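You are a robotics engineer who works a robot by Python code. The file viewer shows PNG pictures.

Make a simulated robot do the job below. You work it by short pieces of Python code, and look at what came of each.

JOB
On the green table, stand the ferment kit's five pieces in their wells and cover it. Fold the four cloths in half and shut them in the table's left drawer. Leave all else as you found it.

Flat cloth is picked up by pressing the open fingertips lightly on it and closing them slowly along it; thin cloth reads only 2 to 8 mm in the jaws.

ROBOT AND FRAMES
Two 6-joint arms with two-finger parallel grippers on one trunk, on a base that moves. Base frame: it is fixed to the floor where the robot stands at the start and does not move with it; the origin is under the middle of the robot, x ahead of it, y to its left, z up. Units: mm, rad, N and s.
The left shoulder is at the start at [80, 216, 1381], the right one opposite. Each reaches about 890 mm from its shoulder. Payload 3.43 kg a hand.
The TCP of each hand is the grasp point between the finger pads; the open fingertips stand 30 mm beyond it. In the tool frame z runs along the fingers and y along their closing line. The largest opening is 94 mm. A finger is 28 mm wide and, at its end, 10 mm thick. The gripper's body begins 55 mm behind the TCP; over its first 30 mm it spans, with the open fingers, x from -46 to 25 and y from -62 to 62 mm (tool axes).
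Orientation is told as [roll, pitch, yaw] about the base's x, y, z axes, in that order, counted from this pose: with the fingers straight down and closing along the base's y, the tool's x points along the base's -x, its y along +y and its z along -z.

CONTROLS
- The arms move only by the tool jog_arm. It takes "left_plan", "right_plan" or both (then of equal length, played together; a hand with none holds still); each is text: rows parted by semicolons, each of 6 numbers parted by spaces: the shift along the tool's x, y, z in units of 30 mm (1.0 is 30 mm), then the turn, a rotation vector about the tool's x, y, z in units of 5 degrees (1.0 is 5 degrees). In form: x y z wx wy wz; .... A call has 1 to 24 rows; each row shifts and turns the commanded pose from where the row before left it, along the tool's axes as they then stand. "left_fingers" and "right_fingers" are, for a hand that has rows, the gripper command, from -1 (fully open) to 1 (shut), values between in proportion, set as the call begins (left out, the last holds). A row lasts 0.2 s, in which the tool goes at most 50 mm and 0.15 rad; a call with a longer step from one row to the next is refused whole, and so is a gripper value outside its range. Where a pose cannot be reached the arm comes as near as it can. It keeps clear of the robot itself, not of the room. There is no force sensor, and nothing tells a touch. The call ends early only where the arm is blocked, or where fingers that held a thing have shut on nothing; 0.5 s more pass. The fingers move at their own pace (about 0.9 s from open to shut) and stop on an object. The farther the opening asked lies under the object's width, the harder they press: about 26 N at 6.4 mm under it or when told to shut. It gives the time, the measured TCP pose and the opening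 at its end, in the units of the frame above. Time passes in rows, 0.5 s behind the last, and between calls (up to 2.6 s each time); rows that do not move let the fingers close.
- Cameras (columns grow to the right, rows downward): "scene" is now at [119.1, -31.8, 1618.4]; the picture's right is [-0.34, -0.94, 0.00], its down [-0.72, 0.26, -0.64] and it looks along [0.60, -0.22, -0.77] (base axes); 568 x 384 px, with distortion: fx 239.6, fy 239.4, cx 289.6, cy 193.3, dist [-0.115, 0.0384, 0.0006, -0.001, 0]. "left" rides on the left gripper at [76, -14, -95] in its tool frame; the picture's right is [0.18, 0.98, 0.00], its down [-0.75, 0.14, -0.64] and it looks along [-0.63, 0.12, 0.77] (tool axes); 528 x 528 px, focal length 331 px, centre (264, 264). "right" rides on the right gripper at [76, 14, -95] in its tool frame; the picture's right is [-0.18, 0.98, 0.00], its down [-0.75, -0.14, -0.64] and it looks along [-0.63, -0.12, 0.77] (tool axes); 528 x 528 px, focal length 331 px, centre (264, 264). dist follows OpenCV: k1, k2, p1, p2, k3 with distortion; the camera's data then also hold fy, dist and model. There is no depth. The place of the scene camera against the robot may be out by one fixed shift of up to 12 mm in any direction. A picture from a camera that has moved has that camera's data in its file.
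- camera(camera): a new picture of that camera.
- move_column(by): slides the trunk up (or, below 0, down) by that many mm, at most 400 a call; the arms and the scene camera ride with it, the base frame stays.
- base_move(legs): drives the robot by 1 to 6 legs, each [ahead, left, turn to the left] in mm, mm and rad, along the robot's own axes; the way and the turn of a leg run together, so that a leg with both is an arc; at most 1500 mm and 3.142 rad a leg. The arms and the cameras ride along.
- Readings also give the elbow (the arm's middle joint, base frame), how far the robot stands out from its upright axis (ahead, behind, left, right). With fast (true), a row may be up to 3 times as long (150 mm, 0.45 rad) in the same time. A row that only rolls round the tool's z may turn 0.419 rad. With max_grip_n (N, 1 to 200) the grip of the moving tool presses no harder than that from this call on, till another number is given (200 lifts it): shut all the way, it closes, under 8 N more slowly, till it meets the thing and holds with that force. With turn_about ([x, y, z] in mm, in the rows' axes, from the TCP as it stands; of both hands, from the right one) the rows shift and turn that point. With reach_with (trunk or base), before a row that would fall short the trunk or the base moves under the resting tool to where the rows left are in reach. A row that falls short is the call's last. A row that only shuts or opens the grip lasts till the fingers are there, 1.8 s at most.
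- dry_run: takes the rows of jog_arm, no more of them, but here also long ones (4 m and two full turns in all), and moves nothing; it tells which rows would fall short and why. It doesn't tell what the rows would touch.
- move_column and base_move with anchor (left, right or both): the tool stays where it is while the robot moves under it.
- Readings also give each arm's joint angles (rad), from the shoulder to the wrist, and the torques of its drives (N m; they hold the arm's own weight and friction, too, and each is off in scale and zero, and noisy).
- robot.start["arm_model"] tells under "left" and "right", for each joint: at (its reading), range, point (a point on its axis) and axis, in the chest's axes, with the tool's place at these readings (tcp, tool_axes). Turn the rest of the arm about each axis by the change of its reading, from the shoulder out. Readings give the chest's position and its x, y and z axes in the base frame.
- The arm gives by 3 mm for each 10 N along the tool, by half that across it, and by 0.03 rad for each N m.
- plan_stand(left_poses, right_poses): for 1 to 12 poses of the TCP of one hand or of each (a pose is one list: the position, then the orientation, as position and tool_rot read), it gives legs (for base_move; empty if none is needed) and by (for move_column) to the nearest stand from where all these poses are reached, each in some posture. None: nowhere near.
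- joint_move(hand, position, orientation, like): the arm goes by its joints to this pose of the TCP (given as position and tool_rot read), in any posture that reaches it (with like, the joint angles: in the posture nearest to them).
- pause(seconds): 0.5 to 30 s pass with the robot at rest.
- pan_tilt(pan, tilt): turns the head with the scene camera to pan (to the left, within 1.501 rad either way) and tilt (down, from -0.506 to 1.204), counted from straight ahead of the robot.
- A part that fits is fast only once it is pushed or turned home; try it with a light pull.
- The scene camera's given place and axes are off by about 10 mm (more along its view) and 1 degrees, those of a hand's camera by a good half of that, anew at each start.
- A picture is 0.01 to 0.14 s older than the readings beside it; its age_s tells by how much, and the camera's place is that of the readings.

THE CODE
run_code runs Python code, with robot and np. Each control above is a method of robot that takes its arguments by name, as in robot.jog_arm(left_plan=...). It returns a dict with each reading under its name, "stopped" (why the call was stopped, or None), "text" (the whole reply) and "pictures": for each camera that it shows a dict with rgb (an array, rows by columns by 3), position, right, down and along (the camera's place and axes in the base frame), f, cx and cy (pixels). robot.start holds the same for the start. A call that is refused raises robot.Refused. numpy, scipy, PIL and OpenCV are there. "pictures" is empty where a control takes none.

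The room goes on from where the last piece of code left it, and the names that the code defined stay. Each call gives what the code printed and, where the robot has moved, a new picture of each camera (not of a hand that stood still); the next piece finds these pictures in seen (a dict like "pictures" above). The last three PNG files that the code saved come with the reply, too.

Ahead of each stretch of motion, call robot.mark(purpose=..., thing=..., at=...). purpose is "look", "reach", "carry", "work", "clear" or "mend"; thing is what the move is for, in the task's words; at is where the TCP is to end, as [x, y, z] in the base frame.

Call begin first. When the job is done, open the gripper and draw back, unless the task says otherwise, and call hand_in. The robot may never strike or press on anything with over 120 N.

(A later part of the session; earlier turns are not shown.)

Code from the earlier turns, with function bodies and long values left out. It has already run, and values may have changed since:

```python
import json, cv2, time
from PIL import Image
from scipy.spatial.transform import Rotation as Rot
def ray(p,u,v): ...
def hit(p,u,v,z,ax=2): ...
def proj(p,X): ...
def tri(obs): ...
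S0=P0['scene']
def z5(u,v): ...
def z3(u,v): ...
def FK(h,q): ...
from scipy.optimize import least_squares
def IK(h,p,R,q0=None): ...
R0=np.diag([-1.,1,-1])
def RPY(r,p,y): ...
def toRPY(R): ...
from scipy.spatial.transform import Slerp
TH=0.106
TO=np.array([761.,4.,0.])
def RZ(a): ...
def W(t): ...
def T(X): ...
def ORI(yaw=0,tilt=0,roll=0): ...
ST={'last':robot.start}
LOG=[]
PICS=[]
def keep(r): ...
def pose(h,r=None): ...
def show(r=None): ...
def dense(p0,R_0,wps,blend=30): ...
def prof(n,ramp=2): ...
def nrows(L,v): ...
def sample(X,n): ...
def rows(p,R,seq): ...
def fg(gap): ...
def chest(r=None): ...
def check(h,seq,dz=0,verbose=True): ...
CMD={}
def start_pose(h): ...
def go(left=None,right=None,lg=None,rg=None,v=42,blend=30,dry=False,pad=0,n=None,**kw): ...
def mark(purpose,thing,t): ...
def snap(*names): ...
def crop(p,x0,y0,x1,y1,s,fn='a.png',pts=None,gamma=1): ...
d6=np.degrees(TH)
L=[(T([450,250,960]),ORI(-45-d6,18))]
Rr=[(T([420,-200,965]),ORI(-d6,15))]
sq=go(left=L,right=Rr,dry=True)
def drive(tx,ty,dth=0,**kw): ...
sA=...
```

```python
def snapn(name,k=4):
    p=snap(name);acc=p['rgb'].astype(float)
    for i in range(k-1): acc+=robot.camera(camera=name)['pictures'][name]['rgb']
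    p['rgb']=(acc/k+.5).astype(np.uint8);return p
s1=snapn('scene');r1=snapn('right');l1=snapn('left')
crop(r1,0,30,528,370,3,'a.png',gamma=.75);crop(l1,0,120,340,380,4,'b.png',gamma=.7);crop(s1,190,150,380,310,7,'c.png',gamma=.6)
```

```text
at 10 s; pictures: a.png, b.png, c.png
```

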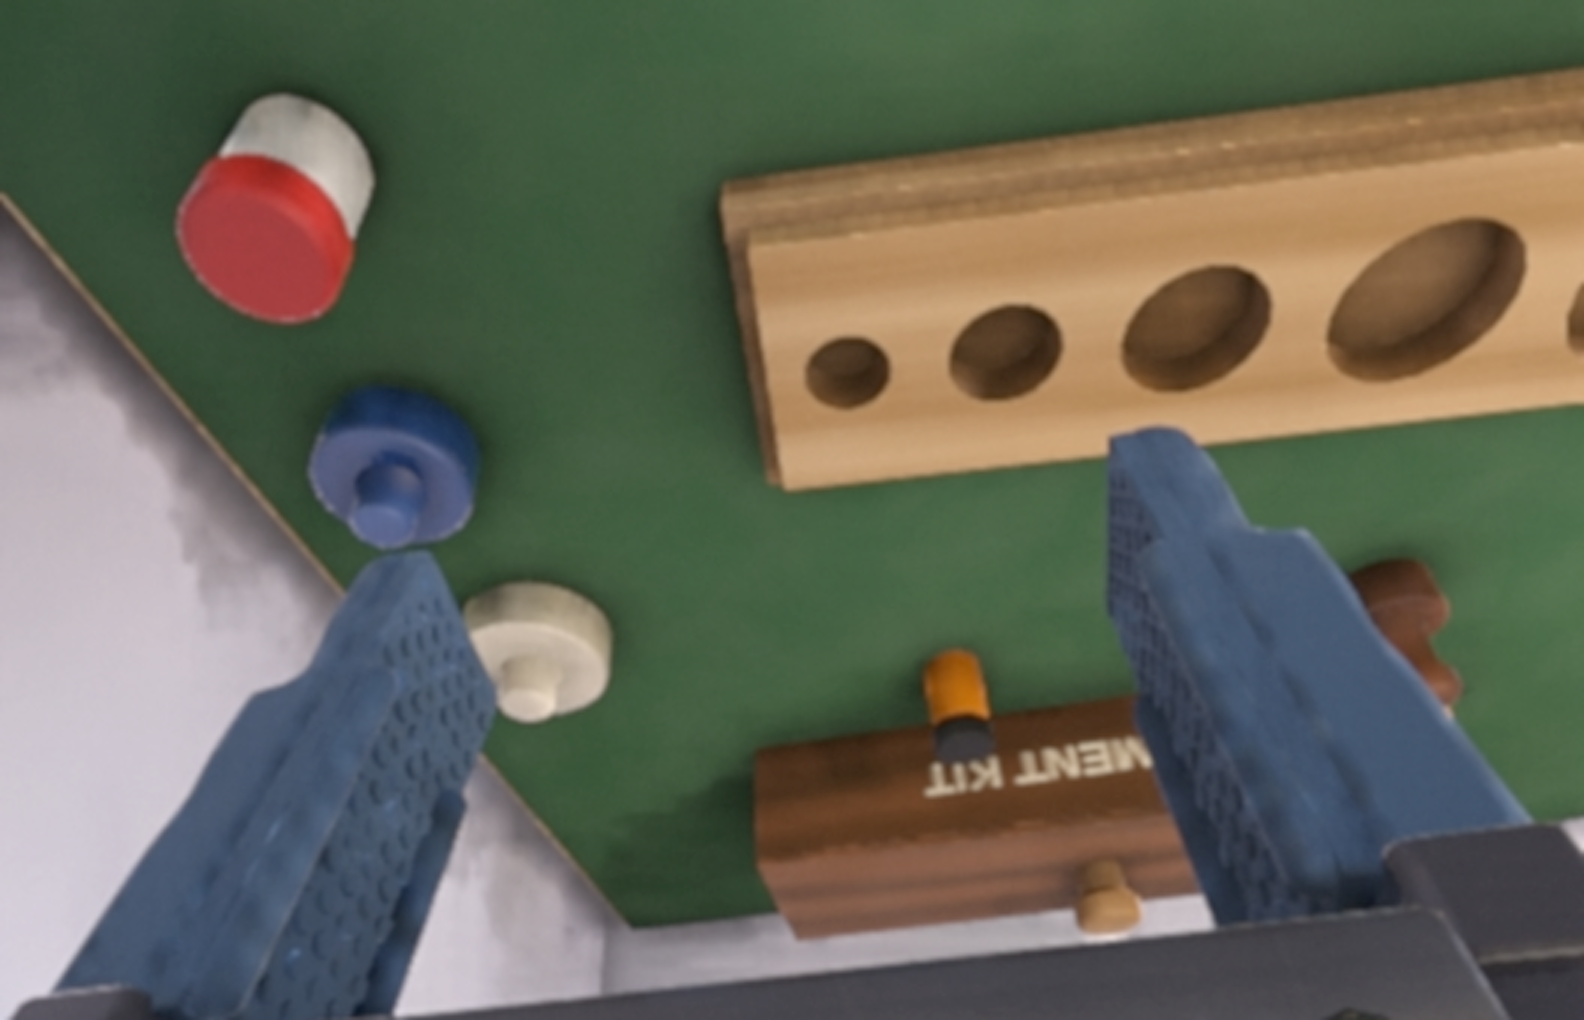

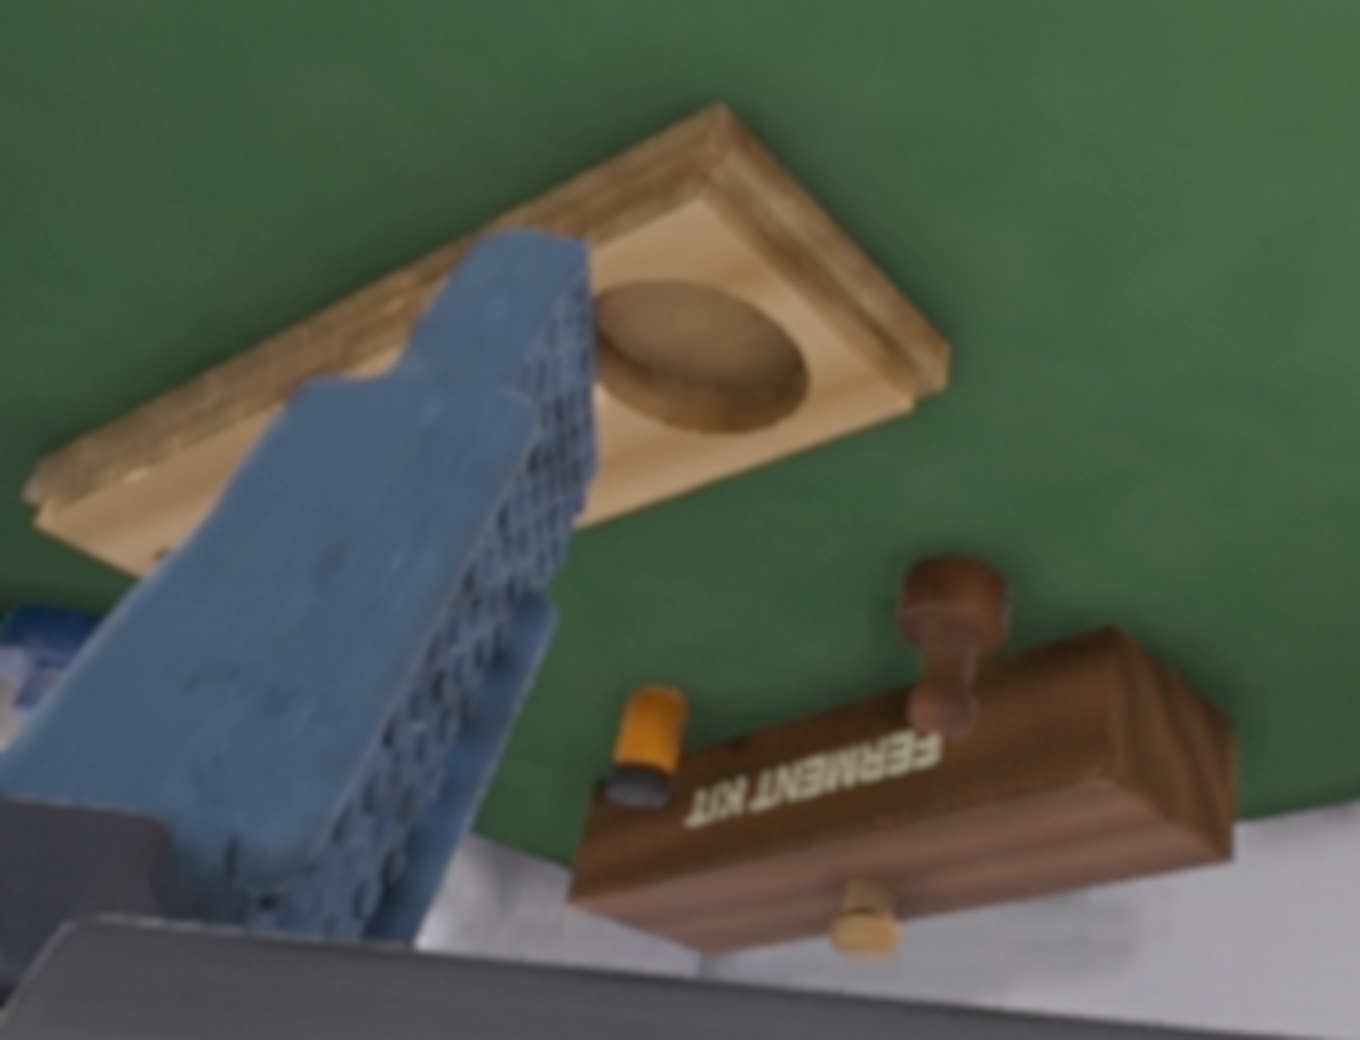

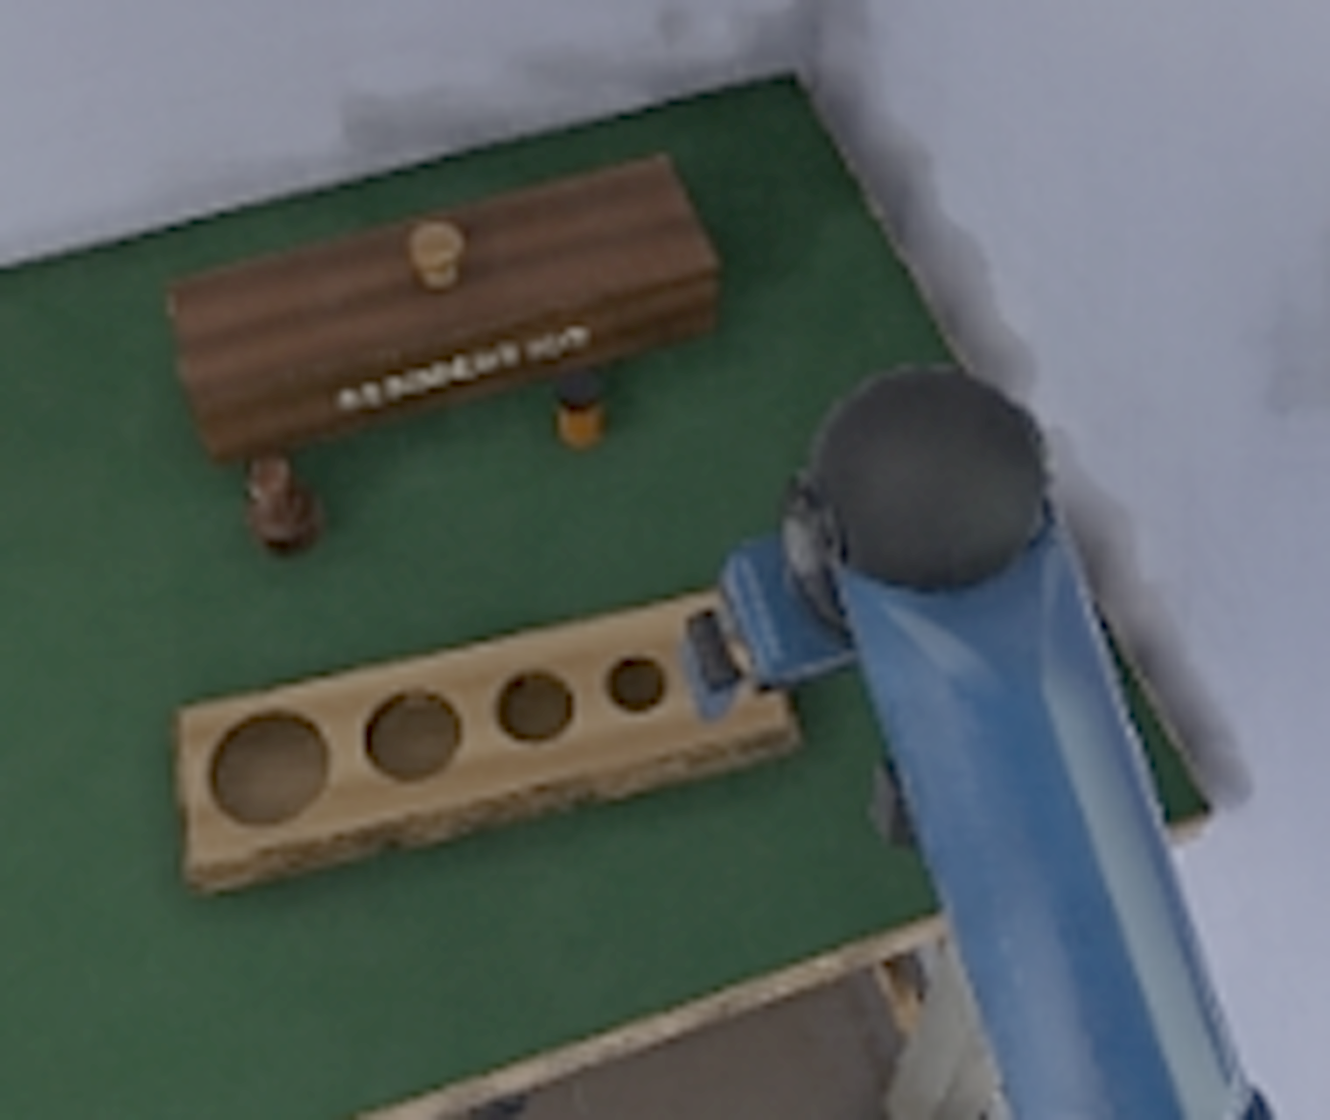

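```python
def cz(p,x0,y0,s): return lambda u,v:(p,x0+(u+.5)/s-.5,y0+(v+.5)/s-.5)
a=cz(r1,0,30,3);b=cz(l1,0,120,4);c=cz(s1,190,150,7);d=cz(S0,180,60,5)
OB=dict(trFR=[a(750,240),b(35,520)],trBL=[b(914,405),c(178,712)],org=[a(963,740),b(638,788),c(579,385)],knob=[a(1108,912),b(865,938),c(436,240),d(1005,110)],
 cFR=[a(757,860),b(570,899),c(718,262)],cBR=[a(798,938),b(705,955),c(668,155)],cBL=[b(1234,858),c(171,285)],tBR=[a(632,926),c(795,72),d(1070,90)],tFR=[c(1208,810),d(1403,308)],
 w2=[a(1427,300),c(412,735)],w3=[a(1196,328),c(535,707)],w4=[a(1005,352),c(636,684)],w1=[b(698,357),c(270,768)])
for k,o in OB.items():
    X,e=tri(o);print(k,T(X),e, T(tri(o[:2])[0]))
for p in (r1,l1,s1): print({k:v for k,v in p.items() if k in('position','right','down','along','age_s')})
for p in (r1,l1):
    t,R=p['tool'];print(R.T@(p['position']-t),np.round(R.T@p['right'],4).tolist(),np.round(R.T@p['down'],4).tolist(),np.round(R.T@p['along'],4).tolist())
```

```text
trFR [  118.33 -1243.12   851.65] [0.9, 0.9] [  118.33 -1243.12   851.65]
trBL [ 241.45 -934.63  854.35] [9.2, 9.2] [ 241.45 -934.63  854.35]
org [  366.51 -1201.25   869.14] [8.5, 7.1, 12.8] [  354.87 -1198.23   869.53]
knob [  458.26 -1143.47   927.97] [14.6, 10.7, 12.3, 16.4] [  450.2  -1138.77   918.13]
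cFR [  417.96 -1308.95   888.83] [7.5, 7.1, 10.9] [  404.94 -1303.14   889.9 ]
cBR [  511.78 -1307.32   893.69] [8.9, 9.1, 12.6] [  493.14 -1298.87   895.18]
cBL [ 522.55 -982.25  888.52] [7.5, 7.5] [ 522.55 -982.25  888.52]
tBR [  617.63 -1442.31   841.76] [21.3, 8.7, 14.7] [  681.24 -1463.84   791.42]
tFR [    9.33 -1438.75   846.56] [5.7, 5.7] [    9.33 -1438.75   846.56]
w2 [  194.71 -1047.02   840.4 ] [8.8, 8.8] [  194.71 -1047.02   840.4 ]
w3 [  193.22 -1115.16   834.03] [8.0, 8.0] [  193.22 -1115.16   834.03]
w4 [  196.51 -1174.06   821.22] [6.5, 6.5] [  196.51 -1174.06   821.22]
w1 [ 193.45 -975.12  853.62] [8.7, 8.7] [ 193.45 -975.12  853.62]
{'position': array([  865. , -1209.3,  1106.9]), 'right': array([0.07, 1.  , 0.05]), 'down': array([ 0.58, -0.08,  0.81]), 'along': array([ 0.81, -0.03, -0.58]), 'age_s': 0.083}
{'position': array([ 857.1, -708.7, 1095.5]), 'right': array([ 0.48,  0.87, -0.06]), 'down': array([ 0.49, -0.22,  0.84]), 'along': array([ 0.73, -0.44, -0.53]), 'age_s': 0.099}
{'position': array([  646.1, -1077.1,  1688.4]), 'right': array([-0.23, -0.97,  0.  ]), 'down': array([-0.75,  0.18, -0.64]), 'along': array([ 0.62, -0.15, -0.77]), 'age_s': 0.085}
[ 76.22  13.86 -94.6 ] [-0.184, 0.983, -0.0011] [-0.7542, -0.1419, -0.6411] [-0.6303, -0.117, 0.7674]
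[ 76.4  -14.26 -94.42] [0.1848, 0.9828, -0.0005] [-0.7546, 0.1415, -0.6407] [-0.6297, 0.1186, 0.7678]
at 10 s; pictures: none, as the robot has not moved
```

```python
S0=dict(S0);S0['name']='scene';S0['id']=-1
sA['name']='scene'
CAL={'left':np.zeros(6),'right':np.zeros(6),'scene':np.zeros(6)}
def cal(p,x=None):
    x=CAL[p['name']] if x is None else x
    M=np.array([p['right'],p['down'],p['along']],float).T
    U,_,Vt=np.linalg.svd(M);M=U@Vt
    q=dict(p);q['position']=np.array(p['position'])+M@x[:3];M=M@Rot.from_rotvec(np.radians(x[3:])).as_matrix()
    q['right'],q['down'],q['along']=M.T;return q
def Wn(X): return np.atleast_2d(X)@RZ(TH).T+TO
def pj(p,Xt,x=None): return proj(cal(p,x),Wn(Xt))
def ht(p,u,v,z,ax=2):
    o,d=ray(cal(p),u,v);o=T(o);d=d@RZ(TH);return o+d*(z-o[ax])/d[ax]
a=cz(r1,0,30,3);b=cz(l1,0,120,4);c=cz(s1,190,150,7);d=cz(S0,180,60,5)
def box(g,sx,sy,z,hx,hy): 
    return np.r_[g[:2]+RZ(np.radians(g[2]))[:2,:2]@[sx*hx,sy*hy],z]
G0=dict(H=830,tx=170,ty=-1090,ta=-4,thx=45,thy=155,tz=855,cx=455,cy=-1145,ca=0,chx=48,chy=162,cz=895,kz=925,ox=355,oy=-1200,oz=875,w1=115,w2=40,w3=-25,w4=-80,w5=-130,BRx=620,BRy=-1440,FRx=0,FRy=-1440,FLx=0,FLy=0,BLx=620,BLy=0)
def model(g):
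    t=np.array([g['tx'],g['ty'],g['ta']]);cc=np.array([g['cx'],g['cy'],g['ca']]);M={}
    for n,(sx,sy) in dict(FL=(-1,1),FR=(-1,-1),BL=(1,1),BR=(1,-1)).items():
        M['tr'+n]=box(t,sx,sy,g['tz'],g['thx'],g['thy']);M['c'+n]=box(cc,sx,sy,g['cz'],g['chx'],g['chy']);M['cb'+n]=box(cc,sx,sy,g['H'],g['chx'],g['chy'])
        M['t'+n]=np.array([g[n+'x'],g[n+'y'],g['H']])
    M['knob']=np.array([g['cx'],g['cy'],g['kz']]);M['org']=np.array([g['ox'],g['oy'],g['oz']])
    for i in range(1,6): M['w%d'%i]=box(t,0,1,g['tz'],0,g['w%d'%i])
    return M
OB=dict(trFR=[a(750,240),b(35,520)],trBR=[a(785,490)],trFL=[b(707,193)],trBL=[b(914,405),c(178,712)],org=[a(963,740),b(638,788),c(579,385)],knob=[a(1108,912),b(865,938),c(436,240),d(1005,110)],
 cFR=[a(757,860),b(570,899),c(718,262)],cBR=[a(798,938),b(705,955),c(668,155)],cBL=[b(1234,858),c(171,285)],cFL=[b(1108,778)],cbFL=[b(1115,626),c(215,463)],cbFR=[a(756,749),c(714,325)],cbBL=[b(1232,715)],
 tBR=[a(632,926),c(795,72),d(1070,90)],tFR=[c(1208,810),d(1403,308)],tFL=[d(243,715)],tBL=[d(90,328)],
 w2=[a(1427,300),c(412,735),d(1082,280)],w3=[a(1196,328),c(535,707),d(1126,270)],w4=[a(1005,352),c(636,684),d(1163,262)],w5=[a(848,372),d(1192,256)],w1=[b(698,357),c(270,768),d(1030,292)])
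KS=list(G0);SIG=np.r_[[3.5]*3,[.35]*3,[3.5]*3,[.35]*3,[7,7,10],[.7]*3]
def res(x):
    g=dict(zip(KS,x[18:]));M=model(g);C=dict(right=x[:6],left=x[6:12],scene=x[12:18]);r=[x[:18]/SIG]
    for k,o in OB.items():
        for p,u,v in o: r.append((pj(p,M[k],C[p['name']])[0]-[u,v])/.6)
    return np.concatenate(r)
s=least_squares(res,np.r_[np.zeros(18),[G0[k] for k in KS]],loss='soft_l1')
sd=np.sqrt(np.diag(np.linalg.inv(s.jac.T@s.jac)))
print(s.x[:18].reshape(3,6),sd[:18].reshape(3,6));print({k:(round(v,1),round(e,1)) for k,v,e in zip(KS,s.x[18:].tolist(),sd[18:].tolist())});print(np.round(s.fun[18:]*.6,1))
CAL.update(right=s.x[:6],left=s.x[6:12],scene=s.x[12:18]);G=dict(zip(KS,s.x[18:]))
```

```text
[[ 0.5   0.67 -0.22 -0.08 -0.14  0.15]
 [-0.16 -0.64 -0.49  0.15  0.2  -0.08]
 [ 2.01 -0.63  6.76 -1.09  0.02 -0.64]] [[2.89 2.84 2.75 0.27 0.27 0.23]
 [2.94 2.87 2.81 0.25 0.24 0.2 ]
 [4.99 5.33 4.5  0.29 0.24 0.16]]
{'H': (823.0, 4.0), 'tx': (176.7, 2.9), 'ty': (-1088.6, 2.6), 'ta': (-4.4, 0.2), 'thx': (44.6, 0.6), 'thy': (158.9, 1.0), 'tz': (849.4, 3.4), 'cx': (454.4, 3.9), 'cy': (-1139.5, 2.8), 'ca': (0.6, 0.3), 'chx': (47.9, 0.8), 'chy': (163.9, 1.0), 'cz': (889.6, 3.8), 'kz': (916.5, 3.7), 'ox': (358.2, 3.6), 'oy': (-1198.9, 2.9), 'oz': (867.4, 3.7), 'w1': (114.7, 1.2), 'w2': (37.3, 1.6), 'w3': (-29.9, 1.2), 'w4': (-86.9, 1.1), 'w5': (-134.8, 1.1), 'BRx': (614.6, 5.5), 'BRy': (-1439.0, 4.1), 'FRx': (8.0, 3.7), 'FRy': (-1445.1, 4.5), 'FLx': (-4.5, 5.0), 'FLy': (2.7, 3.7), 'BLx': (598.4, 11.0), 'BLy': (12.0, 4.5)}
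[-0.3  0.8  0.  -0.2  0.4 -0.6 -0.7 -0.1  0.8  0.1  0.  -0.3  0.   0.3 -0.  -0.3  0.1  0.3 -0.2 -0.  -0.   0.2  0.1  0.4 -0.2 -0.1  0.7  1.  -0.4  0.7 -0.1
 -0.3 -0.6 -0.7  1.5 -0.3 -0.1  0.1 -0.3 -0.  -0.6 -0.3  0.4 -0.4  0.1 -0.3  0.1  0.3 -0.1 -0.2  0.2  0.2 -0.3  0.7 -0.   0.3 -0.1  0.3  0.1  0.1  0.   0.1
 -0.  -0.3 -0.   0.  -0.  -0.   0.   0.1  0.1 -0.1 -0.1 -0.   0.1  0.1  0.2 -0.1  0.1  0.1  0.1 -0.2  0.4 -0.2  0.   0.2 -0.  -0.5  0.2  0.1  0.   0.5 -0.3
 -0.1 -0.3 -0.1]
at 10 s; pictures: none, as the robot has not moved
```

```python
from scipy.ndimage import map_coordinates,gaussian_filter
def camT(p): return T(cal(p)['position'])
def circ(c,r,z,a0=0,a1=2*np.pi,n=40):
    a=a0+(a1-a0)*(np.arange(n)+.5)/n
    X=np.c_[c[0]+r*np.cos(a),c[1]+r*np.sin(a),np.full(n,z)];return X,np.c_[-np.sin(a),np.cos(a),0*a]
def seg(A,B,n=12,m=.08):
    A=np.array(A,float);B=np.array(B,float);u=np.linspace(m,1-m,n)[:,None]
    return A+(B-A)*u,np.tile((B-A)/np.linalg.norm(B-A),(n,1))
def cylcurves(c,r,z0,z1,o,top=True,bot=True,sides=True,n=28):
    dv=o[:2]-np.array(c[:2]);ph=np.arctan2(dv[1],dv[0]);al=np.arccos(min(.99,r/np.linalg.norm(dv)));out=[]
    if top is True: out.append(circ(c,r,z1,ph,ph+2*np.pi,n))
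    elif top=='far': out.append(circ(c,r,z1,ph+al,ph+2*np.pi-al,n//2))
    if bot: out.append(circ(c,r,z0,ph-al*.9,ph+al*.9,n//2))
    if sides:
        for sg in(1,-1):
            xy=np.array(c[:2])+r*np.array([np.cos(ph+sg*al),np.sin(ph+sg*al)]);out.append(seg(np.r_[xy,z0],np.r_[xy,z1],5,.2))
    return out
def occ_cyl(o,X,c,r,z0,z1,pad=1.):
    t=np.linspace(0,1,140)[1:]**2*.6;d=o-X;Y=X[:,None]+d[:,None]*t[None,:,None];far=np.linalg.norm(d,axis=1)[:,None]*t[None]>1.5
    return ((np.hypot(Y[...,0]-c[0],Y[...,1]-c[1])<r+pad)&(Y[...,2]>z0-pad)&(Y[...,2]<z1+pad)&far).any(1)
def boxpts(x,y,z): return np.array([[i,j,k] for i in x for j in y for k in z],float)
def tool2T(p,X):
    t,R=p['tool'];return T(np.atleast_2d(X)@R.T+t)
def handmask(p,grow=4):
    m=np.zeros(p['rgb'].shape[:2],np.uint8)
    if p['name']=='scene': return m
    g=p['state'][p['name']+'_finger_gap']/2
    for sg in(1,-1):
        for B in (np.r_[boxpts((-10,10),(sg*g,sg*(g+9)),(30,)),boxpts((-14,14),(sg*g,sg*(g+11)),(20,5))],np.r_[boxpts((-14,14),(sg*g,sg*(g+17)),(8,)),boxpts((-16,16),(sg*g,sg*(g+22)),(-50,))]):
            cv2.fillConvexPoly(m,cv2.convexHull(pj(p,tool2T(p,B)).astype(np.int32)),1)
    poly=np.array([[0,358],[130,365],[455,335],[462,305],[528,300],[528,528],[0,528]])
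    if p['name']=='left': poly=np.array([[0,315],[42,322],[46,350],[400,382],[528,370],[528,528],[0,528]])
    cv2.fillPoly(m,[poly],1)
    return cv2.dilate(m,np.ones((2*grow+1,2*grow+1),np.uint8))
def edges(p,X,Tn,k=3,thr=3.,mask=None):
    if 'sm' not in p: p['sm']=gaussian_filter(255*(p['rgb']/255.)**.8,(.6,.6,0))
    U=pj(p,X);t=pj(p,X+.3*Tn)-U;t/=np.linalg.norm(t,axis=1)[:,None]+1e-9;N=np.c_[-t[:,1],t[:,0]]
    s=np.arange(-k-.5,k+.51,.25);prof_=0
    for w in(-1,0,1):
        Q=U[:,None]+N[:,None]*s[None,:,None]+w*t[:,None]
        prof_=prof_+np.stack([map_coordinates(p['sm'][...,ch],[Q[...,1],Q[...,0]],order=1,mode='nearest') for ch in range(3)],-1)/3
    gm=np.linalg.norm(prof_[:,4:]-prof_[:,:-4],axis=-1);ss=s[2:-2];i=gm.argmax(1);ar=np.arange(len(U));pk=gm[ar,i]
    wgt=np.clip(gm-.6*pk[:,None],0,None)*(np.abs(ss[None]-ss[i][:,None])<1.6);off=(wgt*ss).sum(1)/(wgt.sum(1)+1e-9)
    h,w=p['rgb'].shape[:2];E=U+N*off[:,None]
    ok=(pk>thr)&(i>0)&(i<len(ss)-1)&(E[:,0]>3)&(E[:,0]<w-4)&(E[:,1]>3)&(E[:,1]<h-4)
    m=handmask(p) if mask is None else mask
    ok&=m[np.clip(E[:,1].astype(int),0,h-1),np.clip(E[:,0].astype(int),0,w-1)]==0
    return E,N,ok
def cat(cs): return np.concatenate([c[0] for c in cs]),np.concatenate([c[1] for c in cs])
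def fitshape(fn,x0,pics,ks=(5,3,2),prior=None,vis=None,thr=3.):
    "fn(x,p)->list of curves"
    x=np.array(x0,float)
    for k in ks:
        D=[]
        for p in pics:
            X,Tn=cat(fn(x,p));E,N,ok=edges(p,X,Tn,k,thr)
            if vis: ok&=vis(x,p,X)
            D.append((p,E,N,ok))
        def f(y):
            r=[((pj(p,cat(fn(y,p))[0])-E)*N).sum(1)[ok] for p,E,N,ok in D]
            if prior is not None: r.append((y-np.array(x0))/np.array(prior))
            return np.concatenate(r)
        s=least_squares(f,x,loss='cauchy',f_scale=.5);x=s.x
    return x,np.median(np.abs(s.fun)),D
for i,q in enumerate([(1427,300),(1196,328),(1005,352),(848,372)]): print(ht(*a(*q),G['tz']))
WELL={};M=model(G)
for i,r in zip(range(1,6),(32,27,21,16,12.5)):
    pics=[l1] if i==1 else [r1]
    x,e,D=fitshape(lambda x,p:[circ(x,x[2],G['tz'])],[*M['w%d'%i][:2],r],pics,ks=(6,3,2));WELL[i]=x;print(i,x,e,D[0][3].sum())
Hh=G['H']
def stack(x,p,opt):
    o=camT(p);out=[]
    for (ri,z0,z1,kw) in opt(x): out+=cylcurves(x[:2],ri,z0,z1,o,**kw)
    return out
def stackvis(x,p,X,opt):
    o=camT(p);ok=np.ones(len(X),bool);i0=0;L=opt(x)
    for j,(ri,z0,z1,kw) in enumerate(L):
        n=sum(len(c[0]) for c in cylcurves(x[:2],ri,z0,z1,o,**kw))
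        for jj in range(j+1,len(L)): ok[i0:i0+n]&=~occ_cyl(o,X[i0:i0+n],x[:2],*L[jj][:3],pad=.8)
        i0+=n
    return ok
OPT=dict(red=lambda x:[(x[2],Hh,Hh+x[3],dict(top=False)),(x[4],Hh+x[3],Hh+x[5],dict(top='far'))],
 blue=lambda x:[(x[2],Hh,Hh+x[3],dict(top='far')),(x[4],Hh+x[3],Hh+x[5],dict(top='far',bot=False))])
OPT['white']=OPT['blue'];OPT['orange']=OPT['red']
for n,near,far,l,rr in [('red',(292,94),(280,323),(225,150),(372,185)),('blue',(398,386),(385,549),(312,460),(480,465)),('white',(535,582),(528,723),(463,630),(612,640)),('orange',(955,650),(964,759),(923,680),(986,680))]:
    print(n,ht(*a(*near),Hh),ht(*a(*l),Hh+10),ht(*a(*rr),Hh+10),[ht(*a(*far),Hh+z) for z in(35,45,55)])
pts=np.concatenate([pj(r1,circ(WELL[i],WELL[i][2],G['tz'])[0]) for i in WELL])
im=r1['rgb'].copy();im[handmask(r1,0)>0]//=2
crop(im,0,30,528,370,3,pts=pts,gamma=.75)
```

```text
[  179.4  -1051.48   849.43]
[  174.31 -1118.47   849.43]
[  170.29 -1175.28   849.43]
[  167.01 -1223.06   849.43]
1 [ 185.6  -976.47   32.43] 0.07297431743346804 27
2 [  181.09 -1052.13    26.69] 0.08983423392097231 40
3 [  175.79 -1118.63    21.53] 0.06239492470499804 40
4 [  171.28 -1175.36    16.94] 0.056852771795589466 40
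5 [  167.51 -1223.4     12.94] 0.0553550676158249 40
red [   70.76 -1353.86   823.  ] [   76.15 -1373.67   833.  ] [   92.24 -1341.47   833.  ] [array([  110.97, -1373.89,   858.  ]), array([  105.53, -1367.61,   868.  ]), array([  100.1 , -1361.33,   878.  ])]
blue [  159.37 -1372.1    823.  ] [  174.43 -1410.09   833.  ] [  189.22 -1355.41   833.  ] [array([  197.42, -1390.59,   858.  ]), array([  188.53, -1383.64,   868.  ]), array([  179.63, -1376.69,   878.  ])]
white [  260.2  -1365.47   823.  ] [  271.17 -1400.97   833.  ] [  292.47 -1342.6    833.  ] [array([  309.48, -1385.23,   858.  ]), array([  296.1 , -1378.49,   868.  ]), array([  282.71, -1371.75,   878.  ])]
orange [  348.97 -1195.74   823.  ] [  355.09 -1212.42   833.  ] [  362.43 -1183.28   833.  ] [array([  389.38, -1198.43,   858.  ]), array([  372.79, -1199.17,   868.  ]), array([  356.2 , -1199.92,   878.  ])]
at 10 s; pictures: a.png
```

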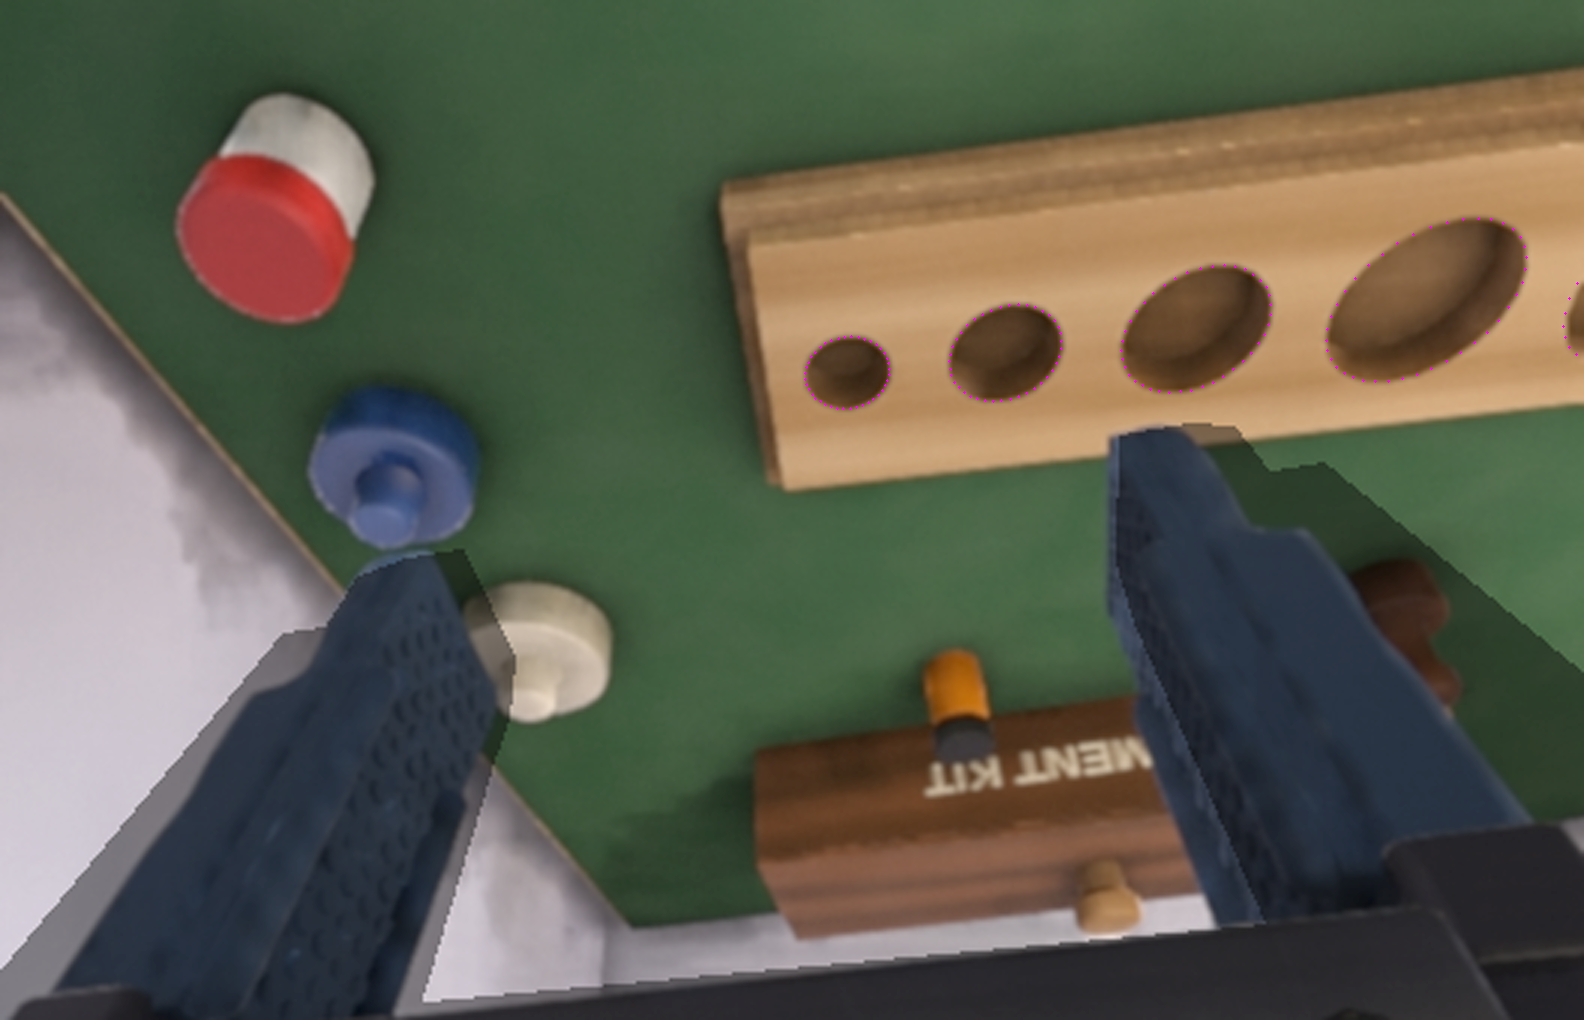

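```python
OPT['brown']=lambda x:[(x[2],Hh,Hh+x[3],dict(top='far')),(x[4],Hh+x[3],Hh+x[5],dict(top='far',bot=False,sides=False))]
print(ht(*b(955,553),Hh),ht(*b(900,600),Hh+12),ht(*b(1008,600),Hh+12),[ht(*b(942,733),Hh+z) for z in (45,55,65)])
INIT=dict(red=[85,-1358,15.5,40,16.5,51],blue=[181,-1382,24,19,9,40],white=[286,-1375,29,19,9,40],orange=[358,-1198,11,34,10,46],brown=[355,-1020,20,22,11,52])
PC={};nomask=np.zeros((528,528),np.uint8)
allp={0:[],1:[]}
for n in INIT:
    pics=[l1] if n=='brown' else [r1]
    x,e,D=fitshape(lambda x,p:stack(x,p,OPT[n]),INIT[n],pics,ks=(5,4,3,2,2),vis=lambda x,p,X:stackvis(x,p,X,OPT[n]),prior=[30,30,10,10,5,10]);PC[n]=x;print(n,x,round(e,2),D[0][3].sum())
    X=cat(stack(x,pics[0],OPT[n]))[0];allp[int(n=='brown')].append(pj(pics[0],X)[D[0][3]])
crop(r1,50,50,350,295,5,'a.png',pts=np.concatenate(allp[0]),gamma=.7);crop(l1,140,240,290,330,8,'b.png',pts=np.concatenate(allp[1]),gamma=.55)
```

```text
[  330.5  -1000.19   823.  ] [  331.91 -1026.76   835.  ] [ 352.44 -990.4   835.  ] [array([  379.13, -1039.87,   868.  ]), array([  363.3 , -1025.73,   878.  ]), array([  347.47, -1011.59,   888.  ])]
red [   86.91 -1360.24    17.06    34.23    18.56    46.82] 0.15 58
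blue [  183.73 -1383.58    26.3     21.07    10.52    38.85] 0.14 57
white [  290.6  -1377.1     31.96    22.14    10.84    40.3 ] 0.08 32
orange [  363.4  -1198.39    13.43    35.3     13.3     45.4 ] 0.21 61
brown [  347.58 -1013.56    20.33    21.89    11.62    62.04] 0.21 45
at 10 s; pictures: a.png, b.png
```

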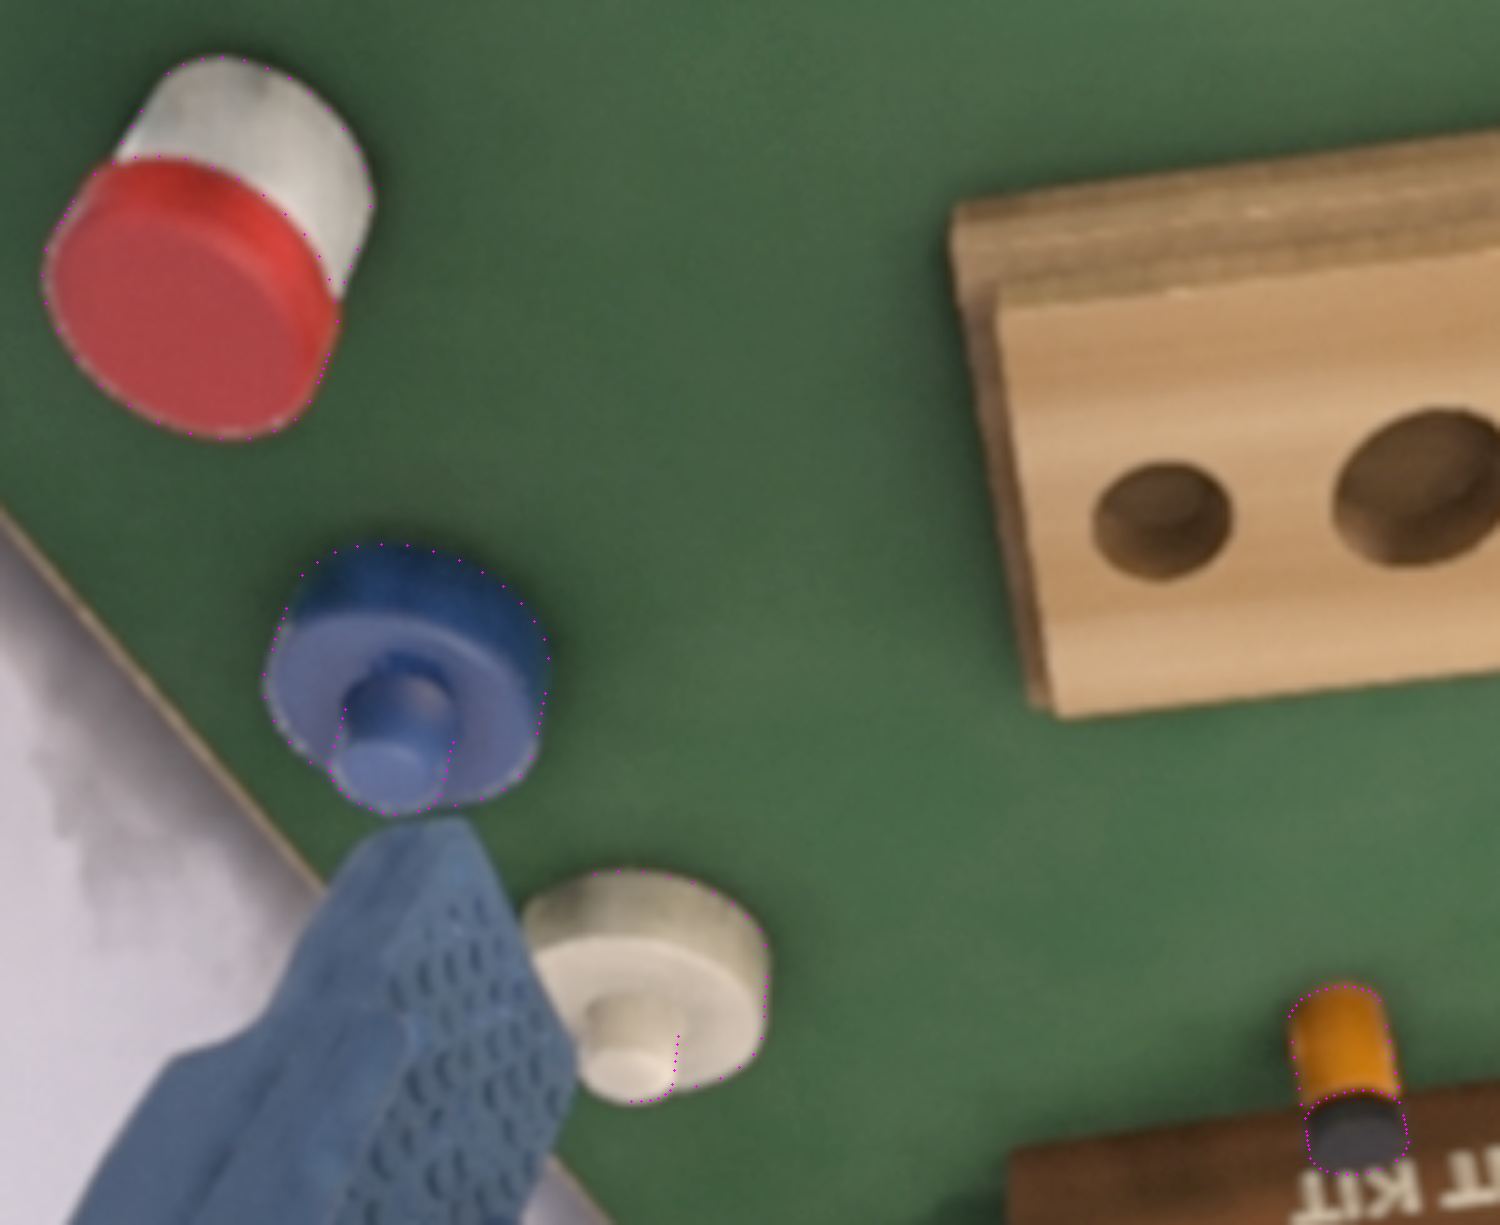

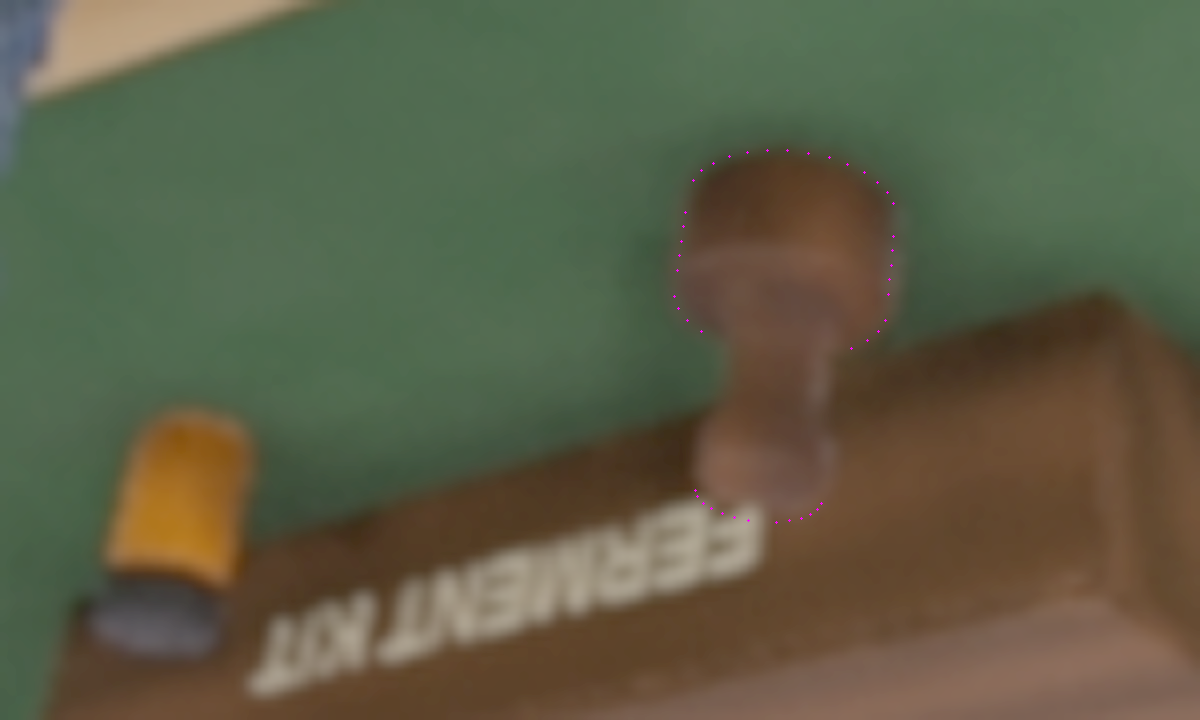

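```python
def raytool(p,u,v):
    o,d=ray(cal(p),u,v);t,R=p['tool'];return R.T@(o-t),R.T@d
def httool(p,u,v,val,ax):
    o,d=raytool(p,u,v);return o+d*(val-o[ax])/d[ax]
for q,sg in [((1110,437),1),((1108,610),1),((432,553),-1),((495,690),-1)]:
    print(httool(*a(*q),sg*47,1),httool(*a(*q),30,2))
def two(p,boxes,s,fn,gamma=.6,pts=None):
    ims=[]
    for bx in boxes:
        crop(p,*bx,s,'tmp.jpg',gamma=gamma,pts=pts);ims.append(np.array(Image.open('tmp.jpg')))
    Image.fromarray(np.concatenate(ims,1)).save(fn)
two(r1,[(90,200,190,340),(350,160,450,300)],7,'a.png');two(l1,[(80,165,180,305),(340,205,440,345)],7,'b.png')
# depth of wells
for i in (2,3,4):
    w=WELL[i];o=camT(r1);ph=np.arctan2(*(w[:2]-o[:2])[::-1])
    x,e,D=fitshape(lambda x,p:[circ(w,w[2],G['tz']-x[0],ph-.9,ph+.9,14)],[13],[r1],ks=(4,3),thr=1.5);print(i,x,e)
```

```text
[ 7.04 47.   36.68] [10.52 45.34 30.  ]
[-22.84  47.    36.27] [-18.14  45.44  30.  ]
[ 15.31 -47.    21.13] [ 10.7  -51.67  30.  ]
[ -8.1  -47.    19.92] [-15.45 -52.37  30.  ]
2 [17.77] 0.3328559142305045
3 [17.61] 0.2617871329953613
4 [16.6] 0.35320549252574107
at 10 s; pictures: a.png, b.png
```

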